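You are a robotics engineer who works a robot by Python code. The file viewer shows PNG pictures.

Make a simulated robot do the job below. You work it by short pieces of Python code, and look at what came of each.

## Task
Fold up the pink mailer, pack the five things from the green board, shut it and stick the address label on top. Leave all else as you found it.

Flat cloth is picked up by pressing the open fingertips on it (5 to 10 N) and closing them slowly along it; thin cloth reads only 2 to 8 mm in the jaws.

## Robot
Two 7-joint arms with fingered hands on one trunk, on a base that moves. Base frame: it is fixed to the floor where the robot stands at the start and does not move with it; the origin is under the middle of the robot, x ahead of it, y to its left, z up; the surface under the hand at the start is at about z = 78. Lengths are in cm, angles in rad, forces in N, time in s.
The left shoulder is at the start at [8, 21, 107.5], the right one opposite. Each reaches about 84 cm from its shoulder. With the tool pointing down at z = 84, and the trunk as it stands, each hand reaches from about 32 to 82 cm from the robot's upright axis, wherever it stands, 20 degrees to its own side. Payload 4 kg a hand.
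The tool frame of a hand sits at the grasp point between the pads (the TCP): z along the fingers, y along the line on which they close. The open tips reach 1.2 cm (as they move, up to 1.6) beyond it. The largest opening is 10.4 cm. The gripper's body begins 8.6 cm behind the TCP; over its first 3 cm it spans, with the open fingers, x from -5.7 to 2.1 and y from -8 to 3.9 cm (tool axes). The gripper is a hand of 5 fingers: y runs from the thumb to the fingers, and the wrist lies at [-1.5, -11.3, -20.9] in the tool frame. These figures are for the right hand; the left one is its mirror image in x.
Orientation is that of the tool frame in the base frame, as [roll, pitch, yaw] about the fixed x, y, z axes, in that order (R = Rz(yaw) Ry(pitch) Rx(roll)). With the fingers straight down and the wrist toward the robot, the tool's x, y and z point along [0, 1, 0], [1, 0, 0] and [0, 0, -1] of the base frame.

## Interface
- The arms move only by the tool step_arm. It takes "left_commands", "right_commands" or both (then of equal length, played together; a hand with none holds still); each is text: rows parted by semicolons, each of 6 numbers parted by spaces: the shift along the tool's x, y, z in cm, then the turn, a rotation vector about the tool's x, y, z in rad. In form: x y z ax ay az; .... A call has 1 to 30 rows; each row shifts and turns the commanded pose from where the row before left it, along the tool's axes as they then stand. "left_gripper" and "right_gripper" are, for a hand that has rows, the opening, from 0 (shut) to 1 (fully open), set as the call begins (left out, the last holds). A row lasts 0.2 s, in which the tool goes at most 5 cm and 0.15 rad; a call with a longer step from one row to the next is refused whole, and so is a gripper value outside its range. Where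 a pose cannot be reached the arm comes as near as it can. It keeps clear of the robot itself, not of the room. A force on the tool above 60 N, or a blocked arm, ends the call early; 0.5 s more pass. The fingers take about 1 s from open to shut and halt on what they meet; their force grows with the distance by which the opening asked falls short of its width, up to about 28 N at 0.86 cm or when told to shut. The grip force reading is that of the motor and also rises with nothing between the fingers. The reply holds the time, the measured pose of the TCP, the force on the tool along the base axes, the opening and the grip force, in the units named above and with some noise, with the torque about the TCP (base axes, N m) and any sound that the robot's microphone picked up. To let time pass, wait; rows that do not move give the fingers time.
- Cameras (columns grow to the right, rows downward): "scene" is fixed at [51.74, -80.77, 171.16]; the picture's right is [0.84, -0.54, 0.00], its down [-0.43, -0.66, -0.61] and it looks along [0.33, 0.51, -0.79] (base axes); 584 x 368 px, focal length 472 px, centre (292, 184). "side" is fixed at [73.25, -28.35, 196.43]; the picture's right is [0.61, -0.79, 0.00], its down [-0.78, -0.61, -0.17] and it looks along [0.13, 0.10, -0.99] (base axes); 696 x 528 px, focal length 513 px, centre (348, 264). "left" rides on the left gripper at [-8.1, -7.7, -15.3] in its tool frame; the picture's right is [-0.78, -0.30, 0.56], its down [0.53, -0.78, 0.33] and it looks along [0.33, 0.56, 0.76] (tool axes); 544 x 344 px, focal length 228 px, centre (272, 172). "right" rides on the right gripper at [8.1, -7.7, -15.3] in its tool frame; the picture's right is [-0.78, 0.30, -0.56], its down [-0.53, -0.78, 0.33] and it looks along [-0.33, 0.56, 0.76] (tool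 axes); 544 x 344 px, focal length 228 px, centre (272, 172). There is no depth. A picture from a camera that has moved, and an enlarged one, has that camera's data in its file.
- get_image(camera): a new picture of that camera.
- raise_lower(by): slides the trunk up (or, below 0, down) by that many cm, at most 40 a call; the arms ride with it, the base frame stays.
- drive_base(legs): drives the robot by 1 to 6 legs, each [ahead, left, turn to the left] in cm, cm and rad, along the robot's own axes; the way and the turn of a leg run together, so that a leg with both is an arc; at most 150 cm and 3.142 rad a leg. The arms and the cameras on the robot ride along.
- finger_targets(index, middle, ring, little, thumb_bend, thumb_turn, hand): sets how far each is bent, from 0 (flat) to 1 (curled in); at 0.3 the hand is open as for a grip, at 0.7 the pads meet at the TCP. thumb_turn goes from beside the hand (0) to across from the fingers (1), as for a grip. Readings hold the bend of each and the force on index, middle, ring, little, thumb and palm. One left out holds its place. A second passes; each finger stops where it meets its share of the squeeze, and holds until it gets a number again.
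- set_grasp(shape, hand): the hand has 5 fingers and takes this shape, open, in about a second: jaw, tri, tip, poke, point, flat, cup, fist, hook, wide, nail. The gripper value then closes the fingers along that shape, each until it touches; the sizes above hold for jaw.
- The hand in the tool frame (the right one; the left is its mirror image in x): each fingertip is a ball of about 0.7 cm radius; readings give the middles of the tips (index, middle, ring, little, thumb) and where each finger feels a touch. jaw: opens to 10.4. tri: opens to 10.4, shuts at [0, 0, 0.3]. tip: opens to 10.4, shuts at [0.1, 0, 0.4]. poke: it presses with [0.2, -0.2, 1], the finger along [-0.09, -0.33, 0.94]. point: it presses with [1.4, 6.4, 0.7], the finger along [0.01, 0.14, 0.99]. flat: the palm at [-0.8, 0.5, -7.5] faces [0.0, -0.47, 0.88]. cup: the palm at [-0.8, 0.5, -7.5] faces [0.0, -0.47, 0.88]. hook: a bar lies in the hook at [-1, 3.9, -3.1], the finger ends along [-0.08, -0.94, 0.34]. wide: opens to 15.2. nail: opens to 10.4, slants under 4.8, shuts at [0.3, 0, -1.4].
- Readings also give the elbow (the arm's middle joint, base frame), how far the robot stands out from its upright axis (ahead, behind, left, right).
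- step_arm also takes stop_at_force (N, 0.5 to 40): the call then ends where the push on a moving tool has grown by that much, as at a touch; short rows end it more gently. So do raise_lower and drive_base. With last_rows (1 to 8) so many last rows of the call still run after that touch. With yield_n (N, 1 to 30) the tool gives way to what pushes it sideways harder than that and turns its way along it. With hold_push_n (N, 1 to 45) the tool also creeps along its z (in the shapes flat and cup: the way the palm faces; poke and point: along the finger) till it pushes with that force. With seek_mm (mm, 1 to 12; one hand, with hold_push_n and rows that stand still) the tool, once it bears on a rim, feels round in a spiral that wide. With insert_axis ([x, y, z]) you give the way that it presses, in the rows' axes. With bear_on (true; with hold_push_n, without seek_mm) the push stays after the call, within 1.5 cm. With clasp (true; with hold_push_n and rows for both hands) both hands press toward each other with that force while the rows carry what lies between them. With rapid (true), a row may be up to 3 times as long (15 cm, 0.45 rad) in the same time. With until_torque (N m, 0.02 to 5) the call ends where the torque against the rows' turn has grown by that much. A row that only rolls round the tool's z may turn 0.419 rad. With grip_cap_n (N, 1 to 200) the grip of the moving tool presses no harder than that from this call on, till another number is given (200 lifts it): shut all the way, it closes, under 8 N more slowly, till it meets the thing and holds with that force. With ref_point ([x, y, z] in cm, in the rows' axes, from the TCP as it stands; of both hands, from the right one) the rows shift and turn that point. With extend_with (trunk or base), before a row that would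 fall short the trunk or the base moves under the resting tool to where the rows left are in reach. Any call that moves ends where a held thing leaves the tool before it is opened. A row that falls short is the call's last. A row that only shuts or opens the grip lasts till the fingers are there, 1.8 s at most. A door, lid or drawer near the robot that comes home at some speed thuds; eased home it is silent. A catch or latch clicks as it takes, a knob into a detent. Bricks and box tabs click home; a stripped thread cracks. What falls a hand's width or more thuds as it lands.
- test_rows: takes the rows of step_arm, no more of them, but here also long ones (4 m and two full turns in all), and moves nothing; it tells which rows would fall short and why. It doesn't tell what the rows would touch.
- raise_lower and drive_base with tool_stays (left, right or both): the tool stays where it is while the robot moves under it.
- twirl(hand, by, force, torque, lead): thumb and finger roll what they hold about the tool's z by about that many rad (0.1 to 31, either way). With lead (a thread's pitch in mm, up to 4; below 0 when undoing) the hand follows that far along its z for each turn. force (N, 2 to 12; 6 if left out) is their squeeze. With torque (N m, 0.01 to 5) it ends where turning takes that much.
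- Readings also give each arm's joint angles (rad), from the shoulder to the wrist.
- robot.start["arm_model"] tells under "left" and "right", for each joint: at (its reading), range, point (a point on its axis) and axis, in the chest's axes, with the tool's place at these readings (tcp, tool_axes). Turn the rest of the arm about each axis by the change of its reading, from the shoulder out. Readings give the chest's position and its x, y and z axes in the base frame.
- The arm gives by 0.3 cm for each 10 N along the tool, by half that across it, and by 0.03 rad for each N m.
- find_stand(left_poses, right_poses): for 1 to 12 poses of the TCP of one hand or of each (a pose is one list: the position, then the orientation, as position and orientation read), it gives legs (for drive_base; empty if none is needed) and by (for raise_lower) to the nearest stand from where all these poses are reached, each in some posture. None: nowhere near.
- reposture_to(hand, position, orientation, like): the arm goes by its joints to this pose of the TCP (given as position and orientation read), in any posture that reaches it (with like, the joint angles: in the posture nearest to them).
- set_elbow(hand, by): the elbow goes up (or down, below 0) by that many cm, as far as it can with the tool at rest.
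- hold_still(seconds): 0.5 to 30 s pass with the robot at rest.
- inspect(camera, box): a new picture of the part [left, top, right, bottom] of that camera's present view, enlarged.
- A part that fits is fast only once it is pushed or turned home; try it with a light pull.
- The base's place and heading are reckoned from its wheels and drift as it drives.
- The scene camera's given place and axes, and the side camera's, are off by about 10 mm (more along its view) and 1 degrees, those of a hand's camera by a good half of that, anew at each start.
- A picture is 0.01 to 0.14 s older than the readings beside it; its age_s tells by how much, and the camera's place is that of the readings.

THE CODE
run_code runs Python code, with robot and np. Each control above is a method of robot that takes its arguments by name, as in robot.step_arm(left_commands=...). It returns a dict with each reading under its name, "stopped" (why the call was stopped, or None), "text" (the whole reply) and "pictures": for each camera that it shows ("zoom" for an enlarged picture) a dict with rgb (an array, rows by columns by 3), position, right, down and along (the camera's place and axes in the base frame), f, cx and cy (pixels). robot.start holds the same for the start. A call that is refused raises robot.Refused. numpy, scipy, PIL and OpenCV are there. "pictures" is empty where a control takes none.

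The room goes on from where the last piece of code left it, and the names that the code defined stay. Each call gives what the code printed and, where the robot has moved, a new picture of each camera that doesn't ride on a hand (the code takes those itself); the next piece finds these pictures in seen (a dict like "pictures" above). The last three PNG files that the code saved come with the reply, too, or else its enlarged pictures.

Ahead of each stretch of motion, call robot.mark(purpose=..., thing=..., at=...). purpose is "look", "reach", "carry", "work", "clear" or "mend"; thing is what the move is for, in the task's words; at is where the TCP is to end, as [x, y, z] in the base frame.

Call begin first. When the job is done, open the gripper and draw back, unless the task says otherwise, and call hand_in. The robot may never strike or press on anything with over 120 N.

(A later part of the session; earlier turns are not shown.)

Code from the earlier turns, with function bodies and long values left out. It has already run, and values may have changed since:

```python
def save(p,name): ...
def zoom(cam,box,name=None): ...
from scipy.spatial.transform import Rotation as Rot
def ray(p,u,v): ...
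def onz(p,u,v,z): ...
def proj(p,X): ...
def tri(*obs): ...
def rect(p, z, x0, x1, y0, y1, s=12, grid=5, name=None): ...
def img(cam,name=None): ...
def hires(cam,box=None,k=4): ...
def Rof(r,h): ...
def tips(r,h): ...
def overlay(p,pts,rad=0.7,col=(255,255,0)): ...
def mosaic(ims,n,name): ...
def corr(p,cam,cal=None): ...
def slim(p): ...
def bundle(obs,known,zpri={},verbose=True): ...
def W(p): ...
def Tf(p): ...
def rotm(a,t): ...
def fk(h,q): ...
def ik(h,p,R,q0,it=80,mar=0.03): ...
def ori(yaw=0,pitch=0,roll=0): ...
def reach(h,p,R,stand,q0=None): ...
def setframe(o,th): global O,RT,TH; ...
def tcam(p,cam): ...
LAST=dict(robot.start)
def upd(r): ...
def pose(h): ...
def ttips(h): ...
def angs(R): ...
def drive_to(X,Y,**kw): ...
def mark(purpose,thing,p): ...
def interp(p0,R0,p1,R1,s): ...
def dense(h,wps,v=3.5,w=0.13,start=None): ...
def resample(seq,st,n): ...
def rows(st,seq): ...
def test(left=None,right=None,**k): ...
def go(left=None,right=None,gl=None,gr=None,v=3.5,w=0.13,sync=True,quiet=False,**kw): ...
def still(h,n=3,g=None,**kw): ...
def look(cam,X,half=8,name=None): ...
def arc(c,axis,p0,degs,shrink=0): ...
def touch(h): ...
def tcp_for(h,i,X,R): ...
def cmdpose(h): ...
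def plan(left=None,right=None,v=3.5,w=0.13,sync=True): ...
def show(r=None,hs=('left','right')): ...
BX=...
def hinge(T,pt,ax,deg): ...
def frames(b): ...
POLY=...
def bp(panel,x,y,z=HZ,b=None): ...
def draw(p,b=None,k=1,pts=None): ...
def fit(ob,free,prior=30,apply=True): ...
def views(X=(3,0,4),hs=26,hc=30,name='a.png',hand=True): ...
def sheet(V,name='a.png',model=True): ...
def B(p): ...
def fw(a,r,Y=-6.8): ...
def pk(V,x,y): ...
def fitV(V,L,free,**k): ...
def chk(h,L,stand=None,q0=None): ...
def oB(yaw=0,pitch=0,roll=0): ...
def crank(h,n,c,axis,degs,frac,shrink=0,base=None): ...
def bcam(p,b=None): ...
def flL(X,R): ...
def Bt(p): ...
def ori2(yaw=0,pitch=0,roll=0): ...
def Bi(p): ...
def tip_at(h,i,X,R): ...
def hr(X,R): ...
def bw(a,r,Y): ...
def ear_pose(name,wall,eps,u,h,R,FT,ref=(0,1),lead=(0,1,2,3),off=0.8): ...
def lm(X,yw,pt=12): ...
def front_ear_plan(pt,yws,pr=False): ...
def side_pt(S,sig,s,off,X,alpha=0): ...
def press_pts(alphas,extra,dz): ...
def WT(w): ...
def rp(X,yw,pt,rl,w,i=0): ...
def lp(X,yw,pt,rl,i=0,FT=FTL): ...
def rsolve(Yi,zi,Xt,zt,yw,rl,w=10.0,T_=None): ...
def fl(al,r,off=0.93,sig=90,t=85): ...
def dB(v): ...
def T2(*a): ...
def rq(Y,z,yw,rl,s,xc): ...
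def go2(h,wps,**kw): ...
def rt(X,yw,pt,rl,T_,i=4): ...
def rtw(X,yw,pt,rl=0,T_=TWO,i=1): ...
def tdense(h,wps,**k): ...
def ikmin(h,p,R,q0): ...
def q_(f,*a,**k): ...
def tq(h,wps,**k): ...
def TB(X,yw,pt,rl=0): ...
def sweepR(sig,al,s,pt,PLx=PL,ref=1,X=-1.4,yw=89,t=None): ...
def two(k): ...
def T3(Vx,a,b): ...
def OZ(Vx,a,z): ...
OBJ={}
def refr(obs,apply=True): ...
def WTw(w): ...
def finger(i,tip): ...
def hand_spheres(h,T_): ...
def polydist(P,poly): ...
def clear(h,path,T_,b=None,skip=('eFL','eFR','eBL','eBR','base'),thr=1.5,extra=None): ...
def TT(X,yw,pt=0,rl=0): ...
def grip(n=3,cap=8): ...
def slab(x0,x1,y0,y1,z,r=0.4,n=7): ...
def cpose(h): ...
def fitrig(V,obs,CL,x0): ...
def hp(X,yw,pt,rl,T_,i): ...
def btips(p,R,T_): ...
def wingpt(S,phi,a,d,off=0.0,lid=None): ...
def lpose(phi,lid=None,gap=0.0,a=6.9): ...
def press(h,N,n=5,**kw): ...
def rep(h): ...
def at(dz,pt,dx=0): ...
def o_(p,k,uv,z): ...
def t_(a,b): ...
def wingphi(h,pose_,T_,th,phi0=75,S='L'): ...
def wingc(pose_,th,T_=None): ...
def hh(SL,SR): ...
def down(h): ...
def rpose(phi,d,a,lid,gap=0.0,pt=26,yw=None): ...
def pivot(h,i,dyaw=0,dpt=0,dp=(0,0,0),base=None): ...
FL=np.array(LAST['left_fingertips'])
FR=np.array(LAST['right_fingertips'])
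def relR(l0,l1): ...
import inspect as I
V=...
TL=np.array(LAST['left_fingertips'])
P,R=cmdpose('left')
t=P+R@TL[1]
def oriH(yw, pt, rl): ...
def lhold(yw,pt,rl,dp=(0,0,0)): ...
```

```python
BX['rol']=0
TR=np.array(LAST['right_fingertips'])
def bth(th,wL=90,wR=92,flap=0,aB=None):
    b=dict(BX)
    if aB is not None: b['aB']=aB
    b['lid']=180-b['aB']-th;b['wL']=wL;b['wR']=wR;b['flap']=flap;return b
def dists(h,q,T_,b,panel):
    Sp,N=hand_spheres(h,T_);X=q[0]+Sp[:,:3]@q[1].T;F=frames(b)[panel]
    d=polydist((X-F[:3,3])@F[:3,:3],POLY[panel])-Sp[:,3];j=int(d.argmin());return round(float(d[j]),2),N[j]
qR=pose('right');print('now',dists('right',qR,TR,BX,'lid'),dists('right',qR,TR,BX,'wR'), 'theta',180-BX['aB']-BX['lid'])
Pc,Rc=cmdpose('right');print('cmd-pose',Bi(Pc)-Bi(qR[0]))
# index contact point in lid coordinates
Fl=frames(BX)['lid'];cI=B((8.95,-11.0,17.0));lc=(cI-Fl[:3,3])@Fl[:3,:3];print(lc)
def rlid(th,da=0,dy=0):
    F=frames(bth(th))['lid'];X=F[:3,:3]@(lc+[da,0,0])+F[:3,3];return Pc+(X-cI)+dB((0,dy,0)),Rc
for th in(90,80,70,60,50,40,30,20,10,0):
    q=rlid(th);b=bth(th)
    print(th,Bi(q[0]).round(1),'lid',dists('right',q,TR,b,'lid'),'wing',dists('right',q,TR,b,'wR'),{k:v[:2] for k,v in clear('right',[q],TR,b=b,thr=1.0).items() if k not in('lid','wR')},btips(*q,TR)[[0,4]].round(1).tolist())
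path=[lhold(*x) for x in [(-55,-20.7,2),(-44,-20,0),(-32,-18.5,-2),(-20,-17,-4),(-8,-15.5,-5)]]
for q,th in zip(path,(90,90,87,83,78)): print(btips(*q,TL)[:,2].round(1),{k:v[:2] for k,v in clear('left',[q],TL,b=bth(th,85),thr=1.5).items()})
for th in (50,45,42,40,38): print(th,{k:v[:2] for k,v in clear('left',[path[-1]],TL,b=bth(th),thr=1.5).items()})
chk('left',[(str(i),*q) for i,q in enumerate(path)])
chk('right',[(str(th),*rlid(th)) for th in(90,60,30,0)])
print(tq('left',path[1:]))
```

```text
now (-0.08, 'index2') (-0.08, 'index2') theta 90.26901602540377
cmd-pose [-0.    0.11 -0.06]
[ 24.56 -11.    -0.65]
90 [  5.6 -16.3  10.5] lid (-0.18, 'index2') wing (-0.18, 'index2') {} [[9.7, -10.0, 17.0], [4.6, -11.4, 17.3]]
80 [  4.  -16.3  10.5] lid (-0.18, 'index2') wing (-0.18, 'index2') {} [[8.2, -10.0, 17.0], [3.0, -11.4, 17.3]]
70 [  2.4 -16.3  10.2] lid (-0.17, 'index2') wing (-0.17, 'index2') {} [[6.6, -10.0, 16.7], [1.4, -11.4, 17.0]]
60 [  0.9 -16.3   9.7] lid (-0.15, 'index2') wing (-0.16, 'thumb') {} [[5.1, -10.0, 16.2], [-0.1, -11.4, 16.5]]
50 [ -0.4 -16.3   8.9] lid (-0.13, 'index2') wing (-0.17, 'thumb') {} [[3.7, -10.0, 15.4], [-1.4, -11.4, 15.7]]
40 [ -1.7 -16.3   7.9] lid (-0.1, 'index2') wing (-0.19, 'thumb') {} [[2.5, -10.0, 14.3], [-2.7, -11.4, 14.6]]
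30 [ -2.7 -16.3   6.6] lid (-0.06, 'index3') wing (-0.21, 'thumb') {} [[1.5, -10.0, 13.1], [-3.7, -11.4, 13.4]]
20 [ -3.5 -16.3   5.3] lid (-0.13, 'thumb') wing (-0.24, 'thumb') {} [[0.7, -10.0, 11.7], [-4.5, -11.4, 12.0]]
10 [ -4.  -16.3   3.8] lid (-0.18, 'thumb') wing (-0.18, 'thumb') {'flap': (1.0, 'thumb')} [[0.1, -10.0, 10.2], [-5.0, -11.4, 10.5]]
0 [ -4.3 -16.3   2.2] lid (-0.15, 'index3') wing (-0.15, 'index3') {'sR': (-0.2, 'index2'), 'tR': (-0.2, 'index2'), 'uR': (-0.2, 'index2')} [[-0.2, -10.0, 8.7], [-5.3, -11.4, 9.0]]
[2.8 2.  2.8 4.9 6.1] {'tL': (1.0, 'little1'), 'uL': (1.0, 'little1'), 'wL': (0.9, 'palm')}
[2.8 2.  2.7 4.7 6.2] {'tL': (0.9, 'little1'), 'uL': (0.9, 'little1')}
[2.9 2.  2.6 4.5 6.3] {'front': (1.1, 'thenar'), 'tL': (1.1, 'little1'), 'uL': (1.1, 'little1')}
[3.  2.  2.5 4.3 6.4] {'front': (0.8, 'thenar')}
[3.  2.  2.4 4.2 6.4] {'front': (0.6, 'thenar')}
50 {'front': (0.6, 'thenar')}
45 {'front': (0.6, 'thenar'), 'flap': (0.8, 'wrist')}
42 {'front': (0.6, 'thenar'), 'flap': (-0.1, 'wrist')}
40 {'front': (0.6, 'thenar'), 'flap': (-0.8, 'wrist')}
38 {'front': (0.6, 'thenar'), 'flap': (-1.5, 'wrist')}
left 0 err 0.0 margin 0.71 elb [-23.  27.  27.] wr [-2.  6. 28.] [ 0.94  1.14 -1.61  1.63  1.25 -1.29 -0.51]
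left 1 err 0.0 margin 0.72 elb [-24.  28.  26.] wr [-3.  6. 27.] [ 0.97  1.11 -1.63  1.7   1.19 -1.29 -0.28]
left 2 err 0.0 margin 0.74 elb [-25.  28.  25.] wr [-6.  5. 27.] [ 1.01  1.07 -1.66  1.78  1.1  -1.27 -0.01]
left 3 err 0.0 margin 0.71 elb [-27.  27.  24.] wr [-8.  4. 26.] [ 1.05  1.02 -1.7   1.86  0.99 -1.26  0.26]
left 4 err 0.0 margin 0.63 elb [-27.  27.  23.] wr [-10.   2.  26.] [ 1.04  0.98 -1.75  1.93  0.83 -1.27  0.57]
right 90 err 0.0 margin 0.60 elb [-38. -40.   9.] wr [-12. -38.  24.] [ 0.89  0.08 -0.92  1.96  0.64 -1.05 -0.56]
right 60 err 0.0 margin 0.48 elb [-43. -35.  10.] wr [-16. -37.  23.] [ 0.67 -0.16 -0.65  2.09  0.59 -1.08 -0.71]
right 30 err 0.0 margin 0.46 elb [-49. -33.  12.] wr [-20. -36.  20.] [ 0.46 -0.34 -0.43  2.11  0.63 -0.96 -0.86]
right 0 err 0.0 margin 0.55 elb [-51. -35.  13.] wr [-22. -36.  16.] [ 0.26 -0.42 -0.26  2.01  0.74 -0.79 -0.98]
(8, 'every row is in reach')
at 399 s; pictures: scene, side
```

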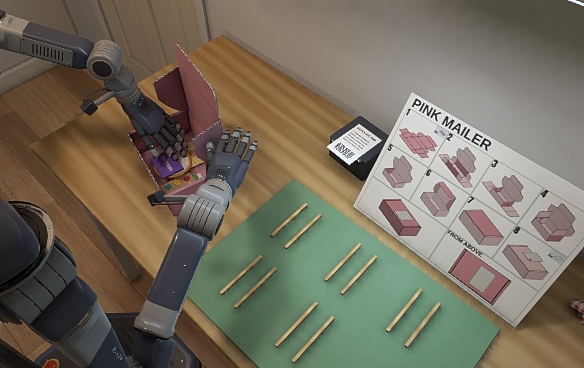

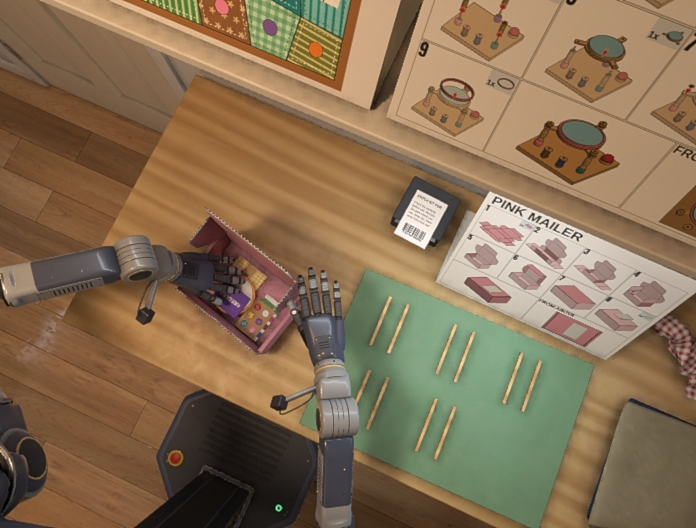

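```python
mark('work','lid of the pink mailer',rlid(77)[0])
r=go(left=path[1:],right=[rlid(90),rlid(88),rlid(85),rlid(81),rlid(77)],v=1.2,w=0.09,stop_at_force=12)
rep('left');rep('right')
V={'a':look('side',B((0,0,9)),22),'b':look('scene',B((0,0,11)),30),'c':tcam(img('left'),'left'),'d':tcam(img('right'),'right')}
BX.update(bth(77,85,92));sheet(V,'a.png',False);sheet(V,'b.png',True)
```

```text
left t=403.5 [-6.45 -3.11  3.24] ypr [-23.2 -14.9  -3. ] F [-2.1  0.2 10.7] w 0.0 ff [0.0, 10.5, 0.1, 0.1, 0.1, 0.1] elb [-20.  28.  36.] touch [(1, array([ 4.01, -6.36,  1.99]))]
right t=403.5 [  1.19 -25.14  10.35] ypr [34.7 26.2  0.3] F [-0.  -4.1  0.2] w 9.6 ff [2.6, 0.1, 0.1, 0.0, 2.2, 0.0] elb [-39. -48.  11.] touch [(0, array([  5.32, -20.14,  17.4 ])), (4, array([  2.04, -19.81,  17.55]))]
   box F [-1.91  1.71  8.48] touch [(1, [1.8, 2.5, 2.0])] tips [[0.5, 0.5, 3.1], [1.8, 2.5, 2.4], [1.4, 4.9, 2.8], [-0.1, 7.3, 4.6], [-3.0, -1.6, 6.5]]
   box F [ 0.65 -0.42  4.01] touch [(0, [6.4, -10.5, 17.4]), (4, [3.1, -11.0, 17.5])] tips [[7.7, -10.0, 16.9], [10.1, -10.7, 16.8], [11.2, -12.8, 16.7], [11.2, -16.1, 16.9], [3.2, -11.9, 17.3]]
at 404 s; pictures: scene, side, a.png, b.png
```

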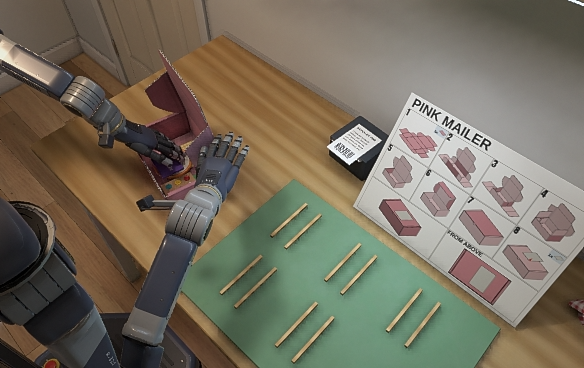

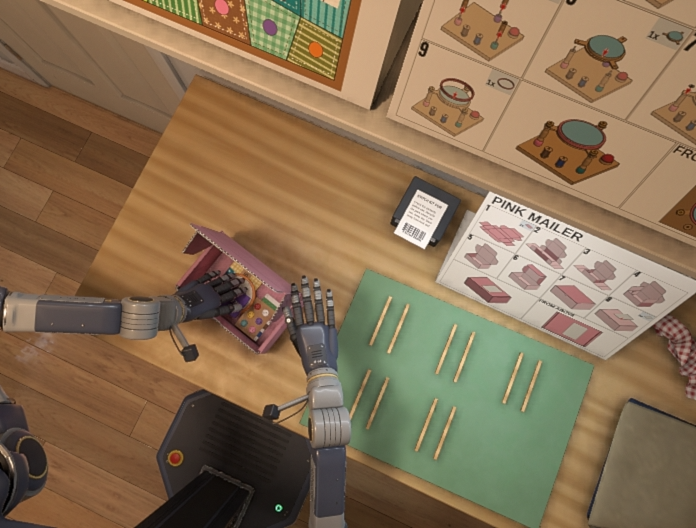

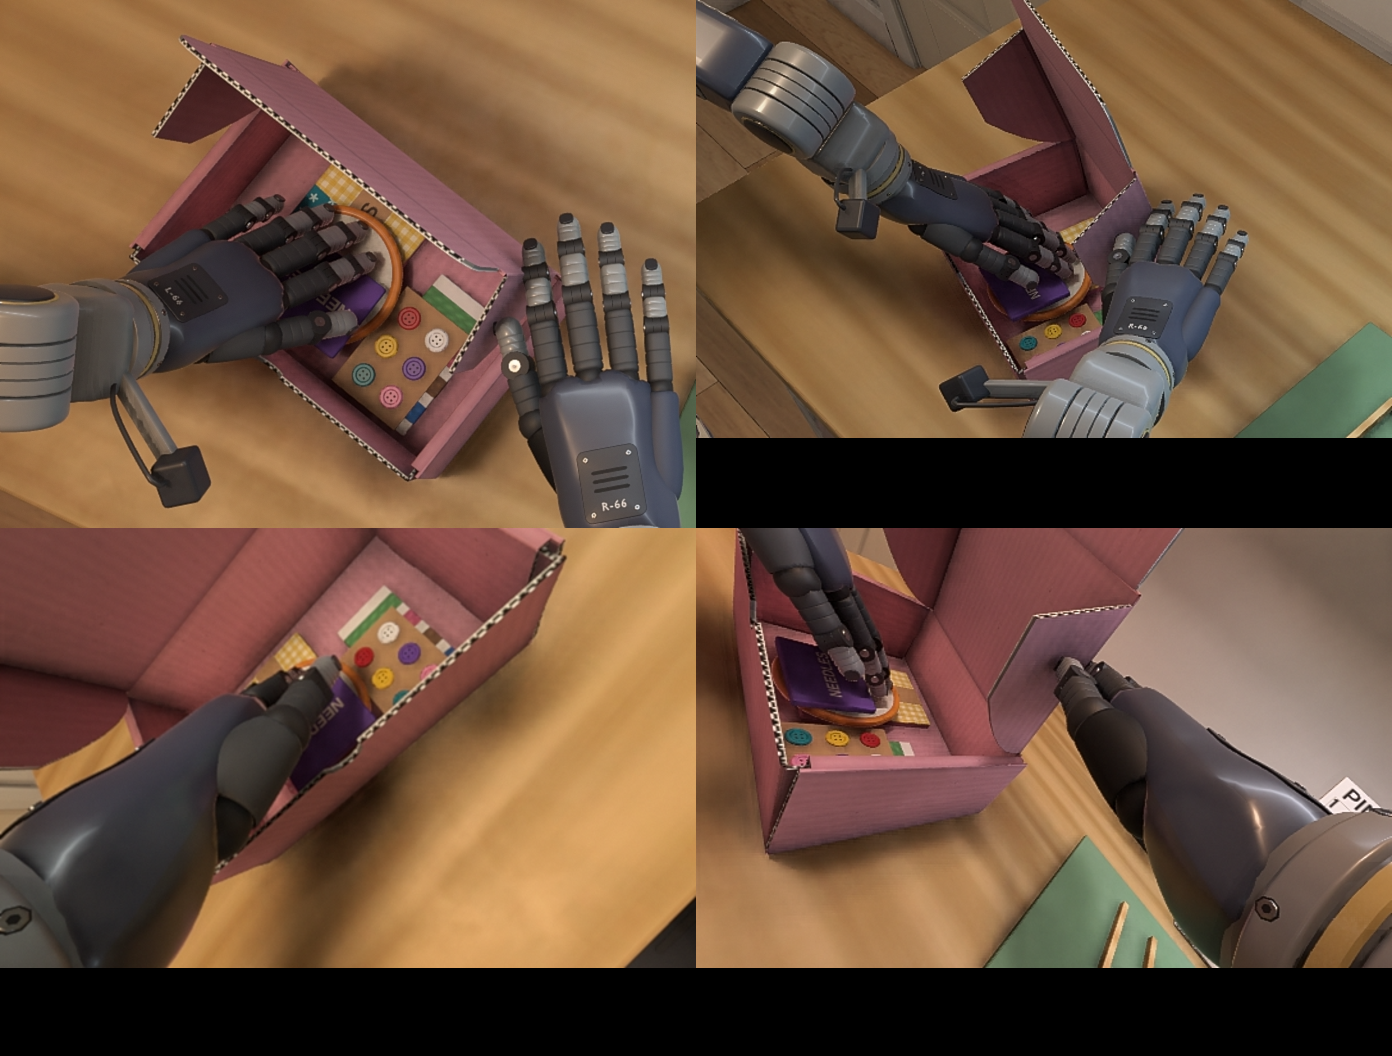

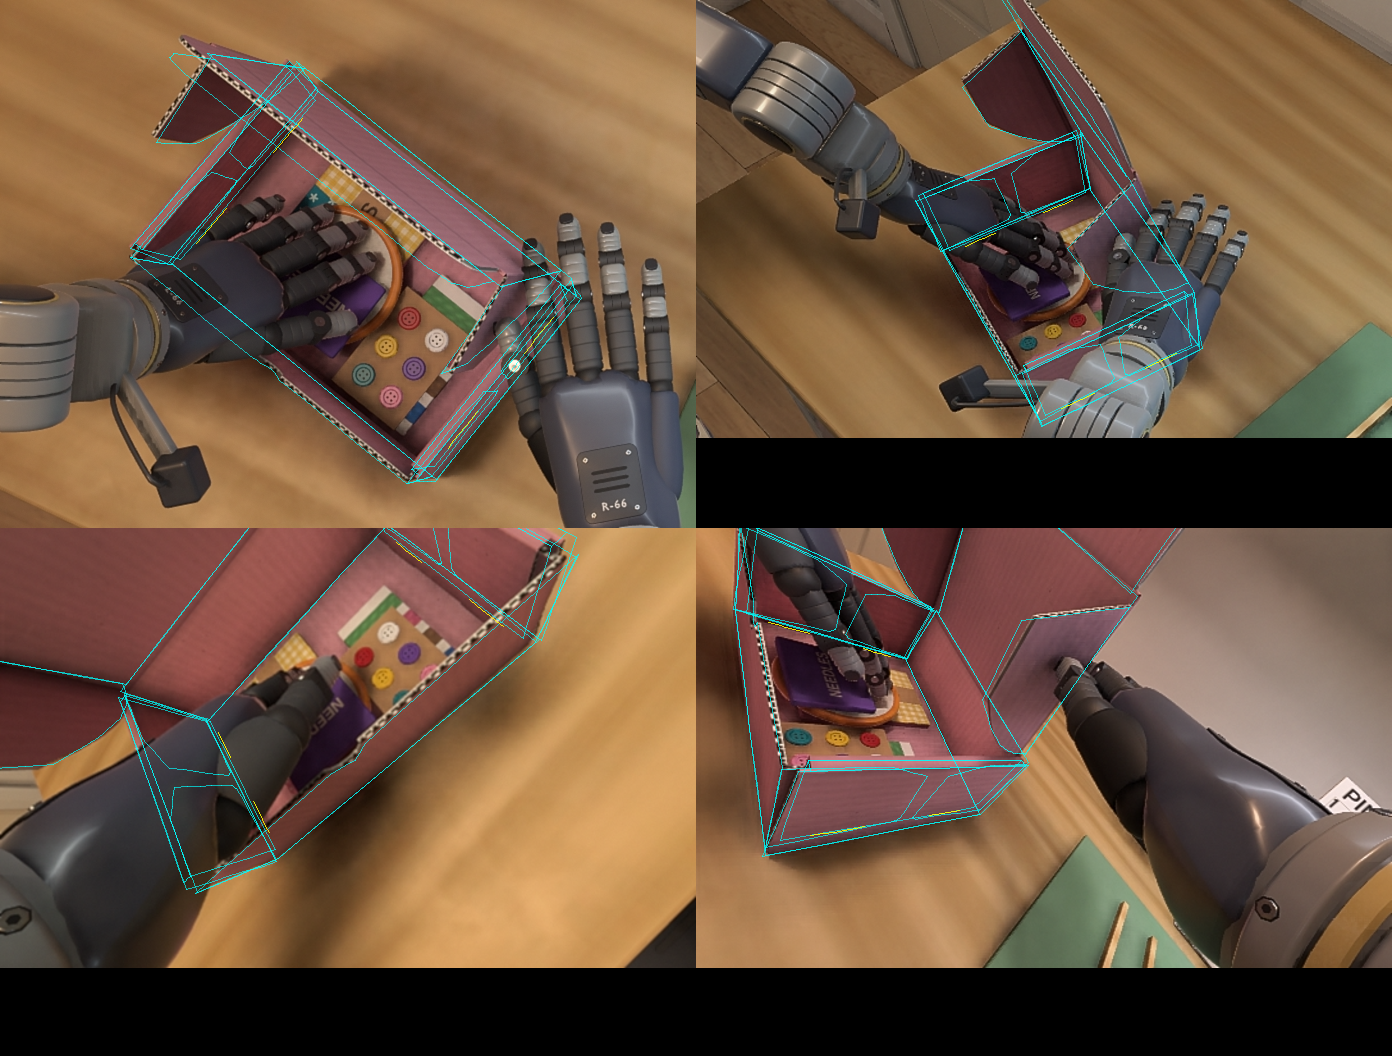

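```python
mark('work','lid of the pink mailer',rlid(56)[0])
r=go(right=[rlid(th,dy=0.1) for th in(72,67,62,56)],v=0.6,stop_at_force=6)
rep('right');print(LAST['left_finger forces'])
V={'a':look('side',B((0,0,9)),22),'b':look('scene',B((0,0,11)),30),'c':tcam(img('left'),'left'),'d':tcam(img('right'),'right')}
BX.update(bth(58,88,90));sheet(V,'a.png',False);sheet(V,'b.png',True)
```

```text
right t=405.6 [ -1.93 -24.38   9.62] ypr [34.5 26.7  0.3] F [ 1.9 -3.9  2.2] w 0.0 ff [3.5, 0.0, 0.0, 0.0, 2.3, 0.0] elb [-41. -53.  14.] touch [(0, array([  2.53, -19.44,  16.16])), (4, array([ -1.22, -18.91,  16.98]))]
   box F [ 0.65 -0.42  4.01] touch [(0, [3.5, -10.5, 16.2]), (4, [-0.2, -10.9, 17.0])] tips [[4.5, -10.1, 16.1], [6.8, -10.7, 16.1], [8.0, -12.9, 16.0], [8.0, -16.1, 16.2], [-0.1, -11.9, 16.4]]
[0.0, 12.1, 0.0, 0.1, 0.0, 0.0]
at 406 s; pictures: scene, side, a.png, b.png
```

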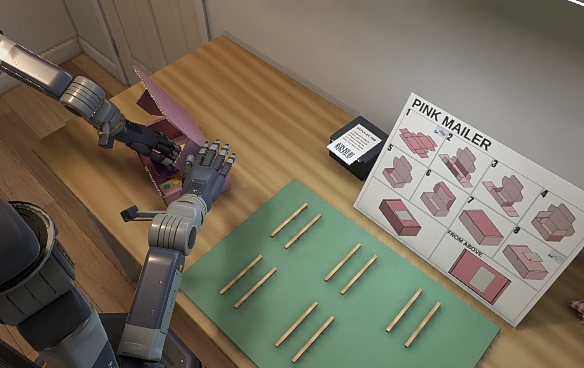

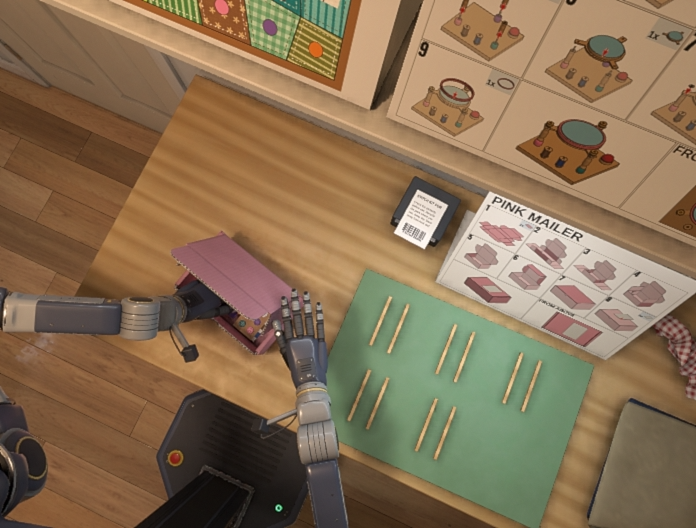

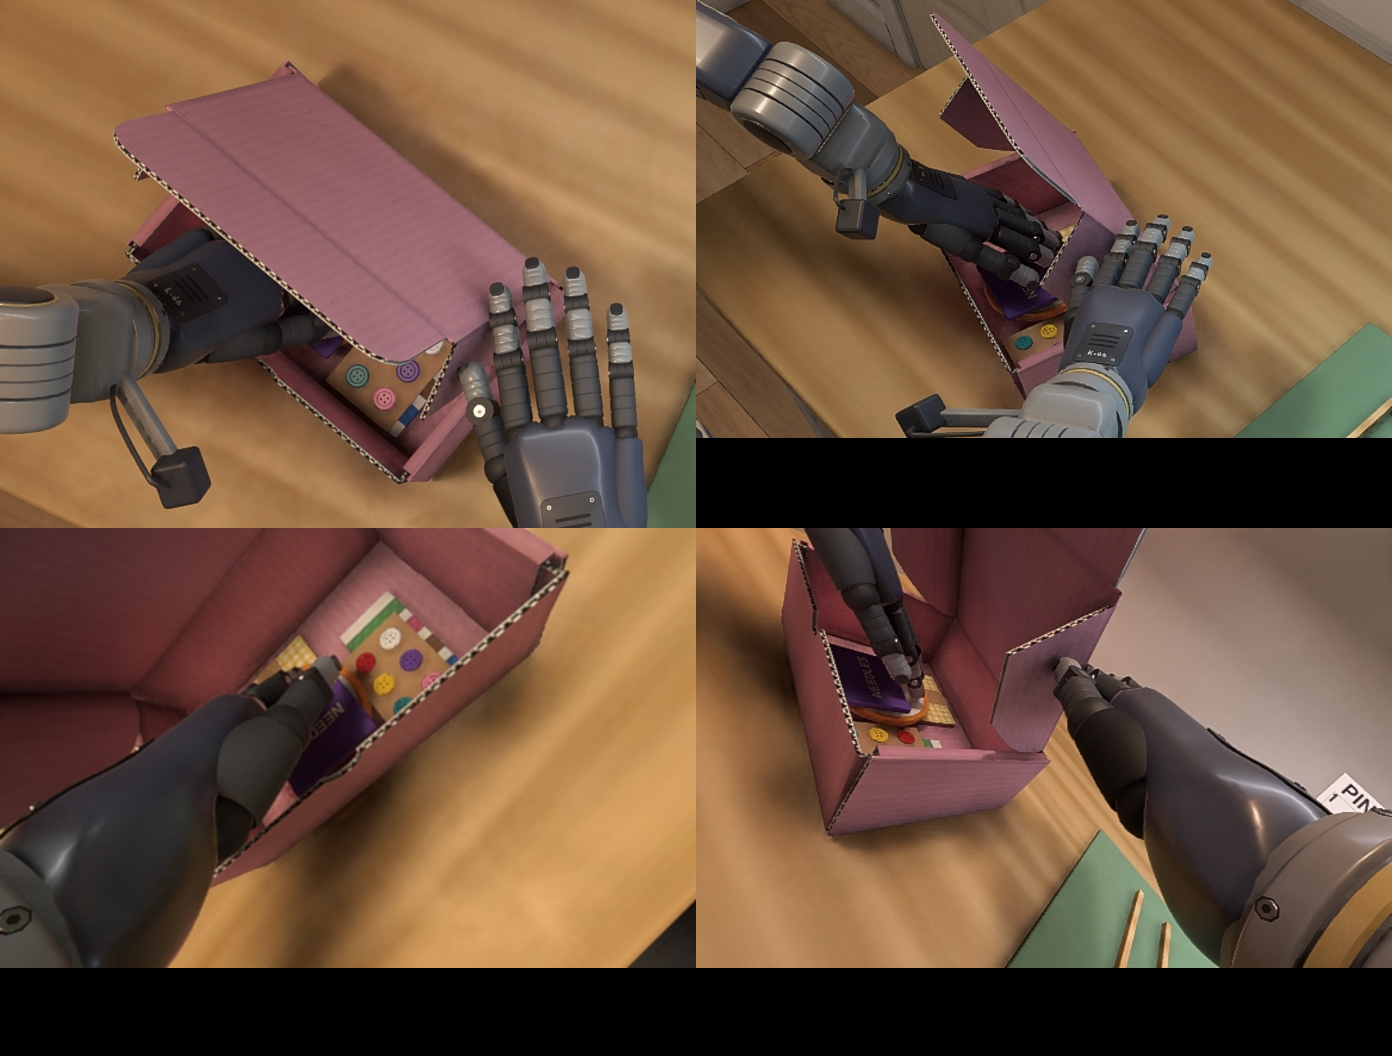

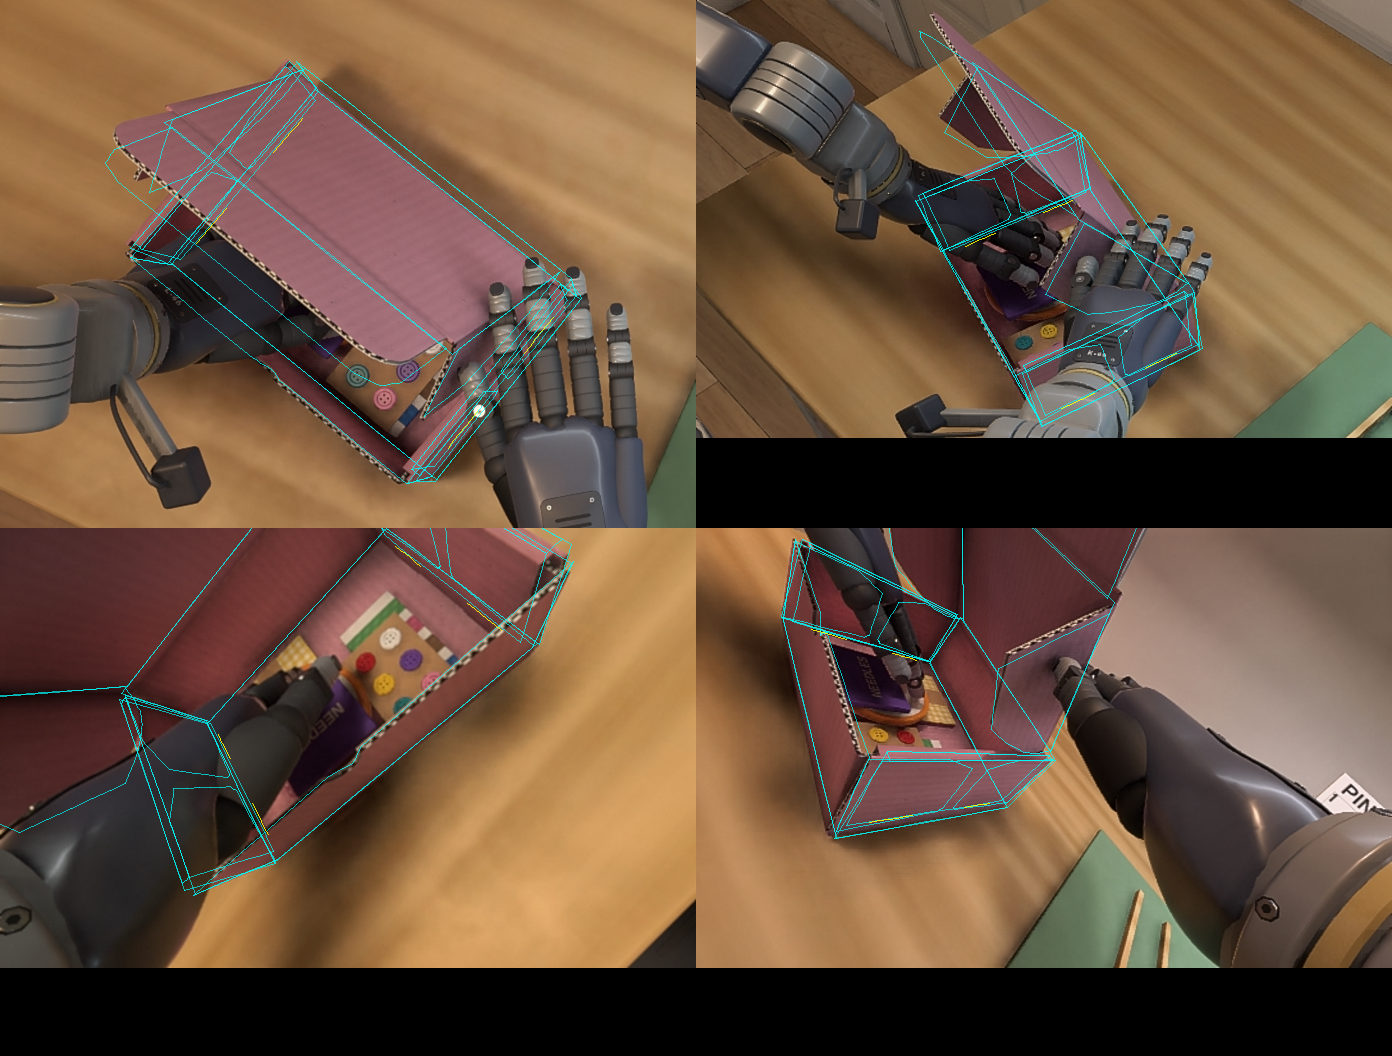

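```python
V2={'a':look('right',B((6,-11,9)),6),'b':look('left',B((5,11,8)),8),'c':look('right',B((6,11,8)),9),'d':look('scene',B((5,11,9)),9)}
sheet(V2,'a.png',False)
L=[(165,106,'lid',30.4,10.75,-0.15),(453,341,'lid',30.4,-10.75,-0.15),(134,178,'wL',27.3,17.52,0),(422,417,'wR',27.3,-17.52,0),(940,117,'wL',27.3,17.52,0),(975,147,'wL',22,17.52,0),(1006,654,'wR',27.3,-17.52,0),(992,721,'wR',22,-17.52,0),(1120,590,'lid',30.4,-10.75,-0.15),(827,834,'base',-7.85,-12.05,0),(1006,805,'base',7.85,-12.05,0),(784,617,'base',-7.85,12.05,0),(289,61,'back',15.45,11.55,-0.15),(128,243,'front',-15.35,11.55,0),(402,481,'front',-15.35,-11.55,0)]
fitV(V,L,['x','y','yaw','lid','wL','wR','aB','aF']);print(BX,180-BX['aB']-BX['lid']);sheet(V,'b.png',True)
```

```text
{'x': 1.86, 'y': -7.95, 'yaw': -14.68, 'lid': 24.51, 'wL': 85.48, 'wR': 86.49, 'aB': 92.72, 'aF': 88.17} res(mm) [1.4 1.3 0.7 1.8 1.  2.9 0.4 0.7 1.6 2.2 1.4 1.6 1.2 1.9 3.3]
{'x': 1.8570121524636116, 'y': -7.949392498185888, 'yaw': -14.682482606546305, 'aF': 88.16645220243439, 'aB': 92.72437469777128, 'eFL': 90, 'eFR': 90, 'eBL': 90, 'eBR': 90, 'sL': 90, 'sR': 90, 'tL': 90, 'tR': 90, 'uL': 90, 'uR': 90, 'lid': 24.508815687329705, 'wL': 85.47778339641042, 'wR': 86.49420490756638, 'flap': 0, 'z': 0, 'pit': 0, 'rol': 0} 62.76680961489902
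at 406 s; pictures: a.png, b.png
```

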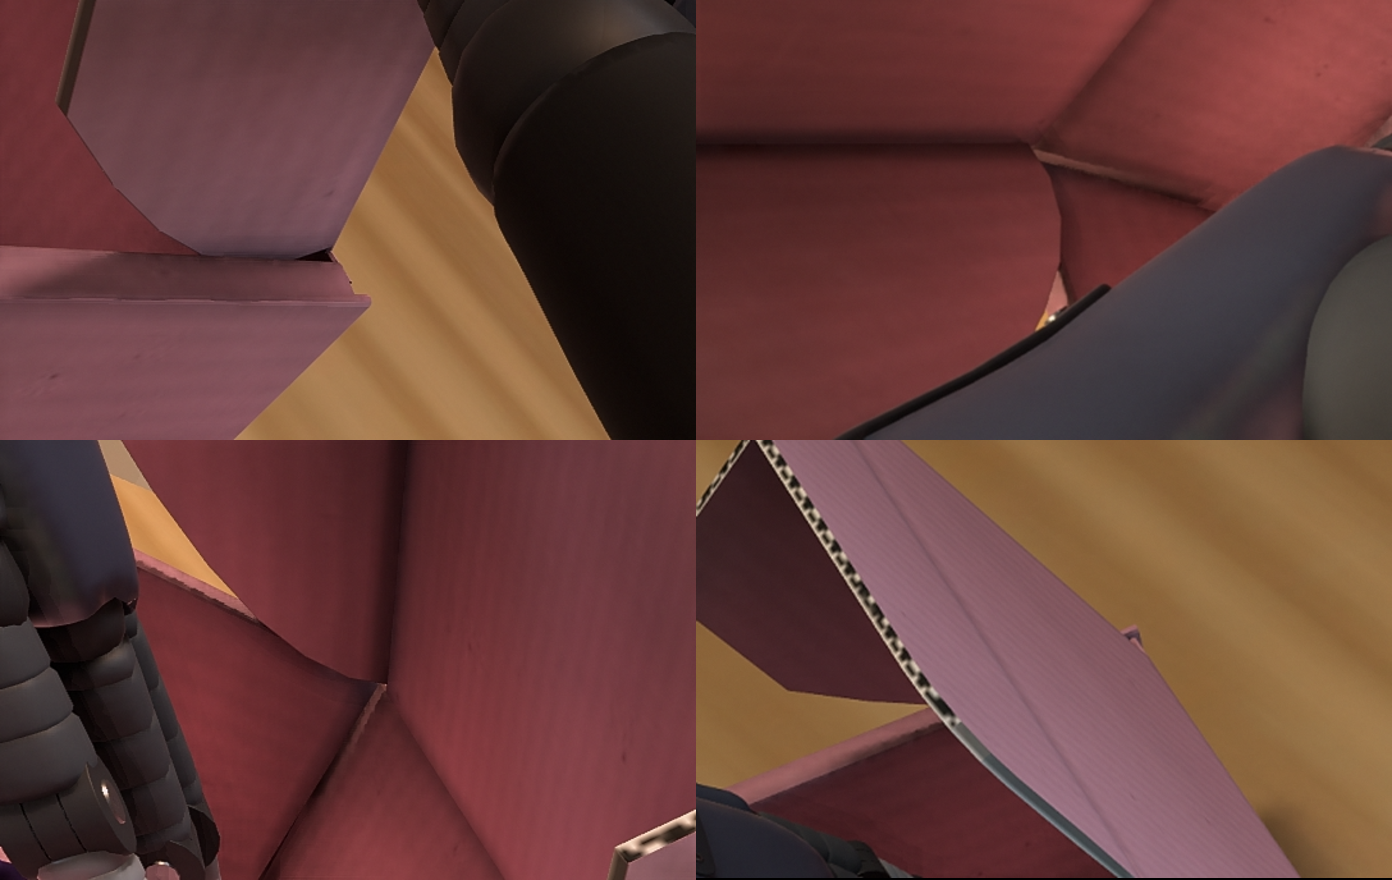

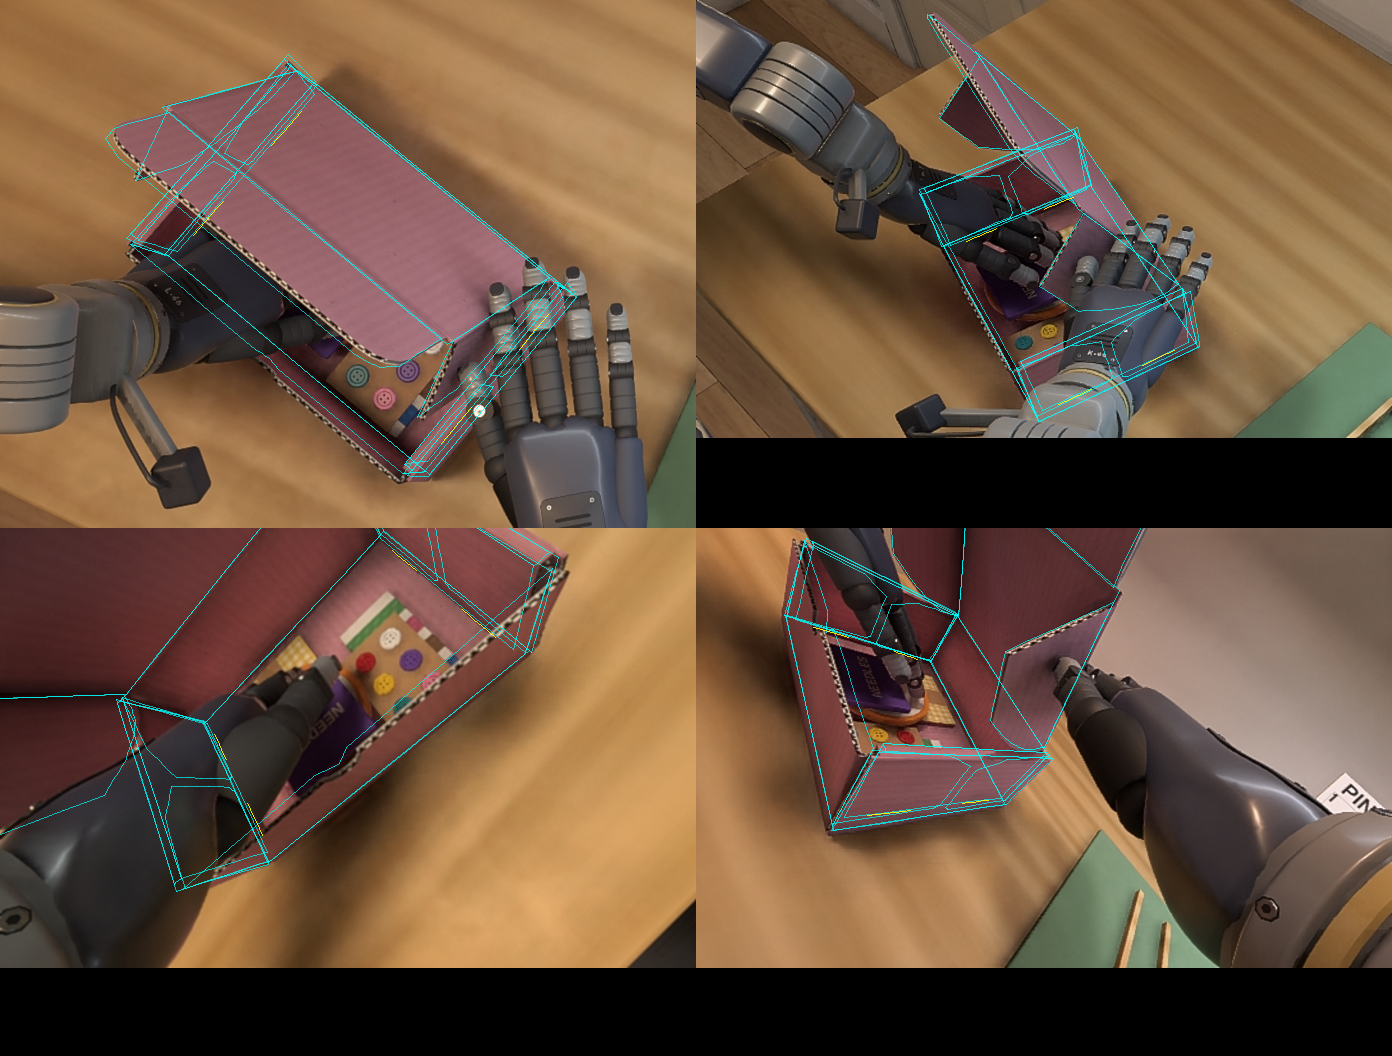

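```python
BX.update(x=1.58,y=-8.25,yaw=-14.9,aB=91,aF=85.3);BX.update(bth(62.5,86,88))
sheet(V,'b.png',True)
print([l for l in LAST['text'].split('\n') if l.startswith(('trunk','robot','stands','chest'))])
for j in robot.start['arm_model']['left']['joints'] if isinstance(robot.start['arm_model']['left'],dict) and 'joints' in robot.start['arm_model']['left'] else [robot.start['arm_model']['left']]: print(j)
```

```text
['trunk travel left (down, up): [-55.1, 28.9]', 'robot x, y, heading: [25.6, -20.23, 0.227]', 'stands out: [52.9, 27.0, 51.7, 43.6]', 'chest position: [25.73, -20.32, 117.46]', 'chest axes: [[0.9743, 0.2253, -0.0006], [-0.2253, 0.9743, 0.0007], [0.0008, -0.0005, 1.0]]']
{'at': [0.48642, 1.07739, -0.40806, 1.72526, 0.50492, -2.01289, 0.23353], 'range': [[-1.8675, 1.8675], [-1.15192, 2.16421], [-2.56563, 2.56563], [0.03491, 2.56563], [-2.86234, 2.86234], [-2.00713, 2.00713], [-3.00197, 3.00197]], 'point': [[7.67, 20.94, 7.04], [7.69, 20.95, 0.04], [14.71, 24.65, -4.2], [29.95, 33.6, -15.71], [32.47, 30.82, -6.65], [41.46, 26.54, 11.16], [45.7, 26.55, 5.59]], 'axis': [[-0.0029, -0.0005, 1.0], [0.4674, -0.884, 0.0009], [-0.78, -0.4119, 0.4711], [0.264, -0.8991, -0.3492], [-0.4407, 0.2096, -0.8728], [-0.184, -0.9728, -0.1407], [-0.6056, -0.0005, 0.7958]], 'slides': [False, False, False, False, False, False, False], 'tcp': [52.9, 25.06, -9.71], 'tool_axes': [[-0.0001, 1.0, 0.0005], [1.0, 0.0001, 0.0047], [0.0047, 0.0005, -1.0]]}
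at 406 s; pictures: b.png
```

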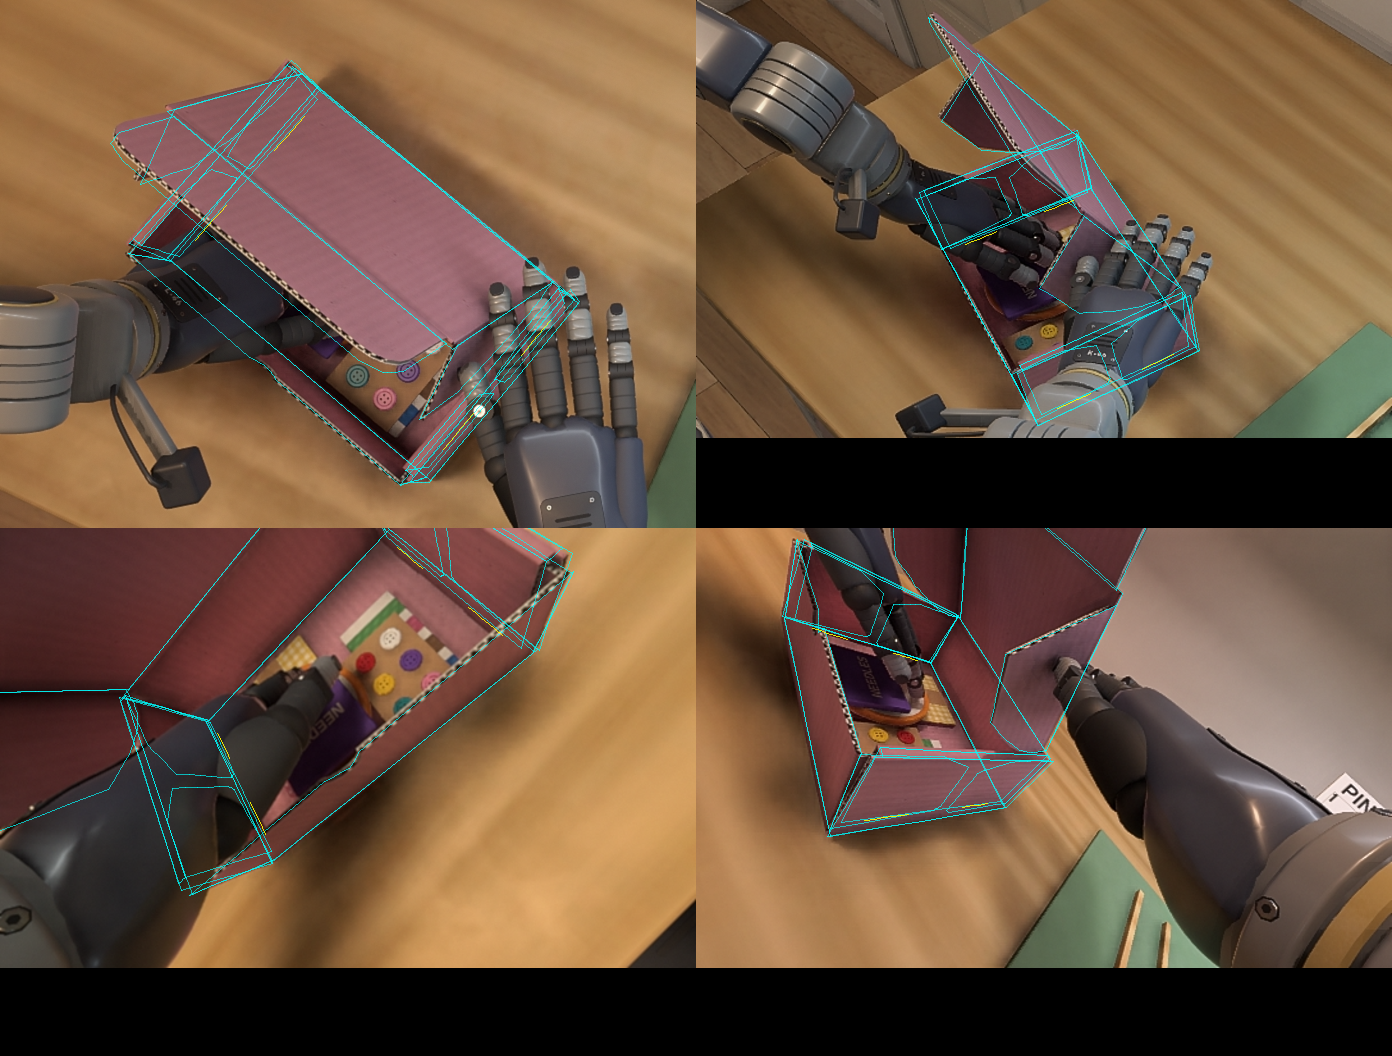

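```python
def Lp(X,yw,pt,rl=0): return hp(X,yw,pt,rl,FL,1)
def Rp(X,yw,pt,rl=0): return hp(X,yw,pt,rl,FR,1)
c0=Tf(LAST['chest position']);print(c0)
def seqm(h,Ls,c):
    q=np.array(LAST[h+'_joint angles']);o=[]
    for p,R in Ls:
        q,e,m,pts=reach(h,p,R,c,q);o.append(round(m,2) if e<0.3 else -round(e,1))
    return o
for yw in(-10,-30):
  LS=[pose('left'),Lp((-6,2.5,9.3),-15,-2),Lp((-16,2.5,10.5),yw,0),Lp((-12.8,0,9),yw,0),Lp((-10,0,5.3),yw,0),Lp((-7.8,0,10.5),yw,0),Lp((-4,0,9),yw,0)]
  RS=[pose('right'),Rp((2,-10,8.9),58,26),Rp((9.6,-4,7.0),30,-12),Rp((9.6,-4,7.0),10,-12),Rp((9.6,-4,7.0),0,-5)]
  for d in [(0,0,0),(0,0,15),(0,0,25),(-8,0,0),(-8,0,10),(-14,0,0),(-14,0,10),(-18,0,0),(-8,-12,0),(-10,-8,8)]:
    print(yw,d,'L',seqm('left',LS,c0+d),'R',seqm('right',RS,c0+d))
```

```text
[-45.55 -16.75  39.46]
-10 (0, 0, 0) L [np.float64(0.62), np.float64(0.21), np.float64(-3.1), np.float64(-0.6), np.float64(0.03), np.float64(0.09), np.float64(0.22)] R [np.float64(0.47), np.float64(0.25), np.float64(0.64), np.float64(0.53), np.float64(0.43)]
-10 (0, 0, 15) L [np.float64(0.65), np.float64(0.08), np.float64(-8.6), np.float64(-7.6), np.float64(-6.2), np.float64(-2.6), np.float64(0.08)] R [np.float64(0.26), np.float64(0.15), np.float64(0.76), np.float64(0.63), np.float64(0.64)]
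-10 (0, 0, 25) L [np.float64(0.64), np.float64(0.03), np.float64(-11.4), np.float64(-9.9), np.float64(-7.3), np.float64(-5.1), np.float64(0.03)] R [np.float64(0.28), np.float64(0.29), np.float64(0.04), np.float64(0.05), np.float64(0.05)]
-10 (-8, 0, 0) L [np.float64(0.77), np.float64(0.46), np.float64(0.12), np.float64(0.2), np.float64(0.36), np.float64(0.32), np.float64(0.47)] R [np.float64(0.72), np.float64(0.81), np.float64(0.6), np.float64(0.58), np.float64(0.52)]
-10 (-8, 0, 10) L [np.float64(0.85), np.float64(0.51), np.float64(0.03), np.float64(0.12), np.float64(0.17), np.float64(0.36), np.float64(0.52)] R [np.float64(0.59), np.float64(0.55), np.float64(0.76), np.float64(0.66), np.float64(0.65)]
-10 (-14, 0, 0) L [np.float64(0.8), np.float64(0.67), np.float64(0.29), np.float64(0.38), np.float64(0.54), np.float64(0.52), np.float64(0.68)] R [np.float64(0.94), np.float64(1.02), np.float64(0.67), np.float64(0.63), np.float64(0.61)]
-10 (-14, 0, 10) L [np.float64(0.94), np.float64(0.75), np.float64(0.52), np.float64(0.61), np.float64(0.79), np.float64(0.71), np.float64(0.83)] R [np.float64(1.07), np.float64(1.11), np.float64(0.85), np.float64(0.74), np.float64(0.66)]
-10 (-18, 0, 0) L [np.float64(0.83), np.float64(0.82), np.float64(0.42), np.float64(0.52), np.float64(0.67), np.float64(0.67), np.float64(0.8)] R [np.float64(1.11), np.float64(1.17), np.float64(0.74), np.float64(0.68), np.float64(0.65)]
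-10 (-8, -12, 0) L [np.float64(0.74), np.float64(0.26), np.float64(0.07), np.float64(0.18), np.float64(0.27), np.float64(0.27), np.float64(0.36)] R [np.float64(0.82), np.float64(0.9), np.float64(0.6), np.float64(0.58), np.float64(0.57)]
-10 (-10, -8, 8) L [np.float64(0.86), np.float64(0.37), np.float64(0.17), np.float64(0.22), np.float64(0.26), np.float64(0.41), np.float64(0.46)] R [np.float64(1.02), np.float64(1.16), np.float64(0.76), np.float64(0.7), np.float64(0.58)]
-30 (0, 0, 0) L [np.float64(0.62), np.float64(0.21), np.float64(0.12), np.float64(0.16), np.float64(0.21), np.float64(0.24), np.float64(0.37)] R [np.float64(0.47), np.float64(0.25), np.float64(0.64), np.float64(0.53), np.float64(0.43)]
-30 (0, 0, 15) L [np.float64(0.65), np.float64(0.08), np.float64(-2.8), np.float64(-1.4), np.float64(0.03), np.float64(0.1), np.float64(0.23)] R [np.float64(0.26), np.float64(0.15), np.float64(0.76), np.float64(0.63), np.float64(0.64)]
-30 (0, 0, 25) L [np.float64(0.64), np.float64(0.03), np.float64(-4.9), np.float64(-3.3), np.float64(-0.6), np.float64(0.03), np.float64(0.17)] R [np.float64(0.28), np.float64(0.29), np.float64(0.04), np.float64(0.05), np.float64(0.05)]
-30 (-8, 0, 0) L [np.float64(0.77), np.float64(0.46), np.float64(0.25), np.float64(0.37), np.float64(0.44), np.float64(0.49), np.float64(0.62)] R [np.float64(0.72), np.float64(0.81), np.float64(0.6), np.float64(0.58), np.float64(0.52)]
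-30 (-8, 0, 10) L [np.float64(0.85), np.float64(0.51), np.float64(0.21), np.float64(0.28), np.float64(0.34), np.float64(0.46), np.float64(0.51)] R [np.float64(0.59), np.float64(0.55), np.float64(0.76), np.float64(0.66), np.float64(0.65)]
-30 (-14, 0, 0) L [np.float64(0.8), np.float64(0.67), np.float64(0.34), np.float64(0.48), np.float64(0.54), np.float64(0.7), np.float64(0.83)] R [np.float64(0.94), np.float64(1.02), np.float64(0.67), np.float64(0.63), np.float64(0.61)]
-30 (-14, 0, 10) L [np.float64(0.94), np.float64(0.75), np.float64(0.43), np.float64(0.56), np.float64(0.7), np.float64(0.6), np.float64(0.73)] R [np.float64(1.07), np.float64(1.11), np.float64(0.85), np.float64(0.74), np.float64(0.66)]
-30 (-18, 0, 0) L [np.float64(0.83), np.float64(0.82), np.float64(0.46), np.float64(0.62), np.float64(0.73), np.float64(0.8), np.float64(0.86)] R [np.float64(1.11), np.float64(1.17), np.float64(0.74), np.float64(0.68), np.float64(0.65)]
-30 (-8, -12, 0) L [np.float64(0.74), np.float64(0.26), np.float64(0.03), np.float64(0.12), np.float64(0.21), np.float64(0.23), np.float64(0.37)] R [np.float64(0.82), np.float64(0.9), np.float64(0.6), np.float64(0.58), np.float64(0.57)]
-30 (-10, -8, 8) L [np.float64(0.86), np.float64(0.37), np.float64(0.18), np.float64(0.27), np.float64(0.32), np.float64(0.35), np.float64(0.46)] R [np.float64(1.02), np.float64(1.16), np.float64(0.76), np.float64(0.7), np.float64(0.58)]
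at 406 s; pictures: none, as the robot has not moved
```

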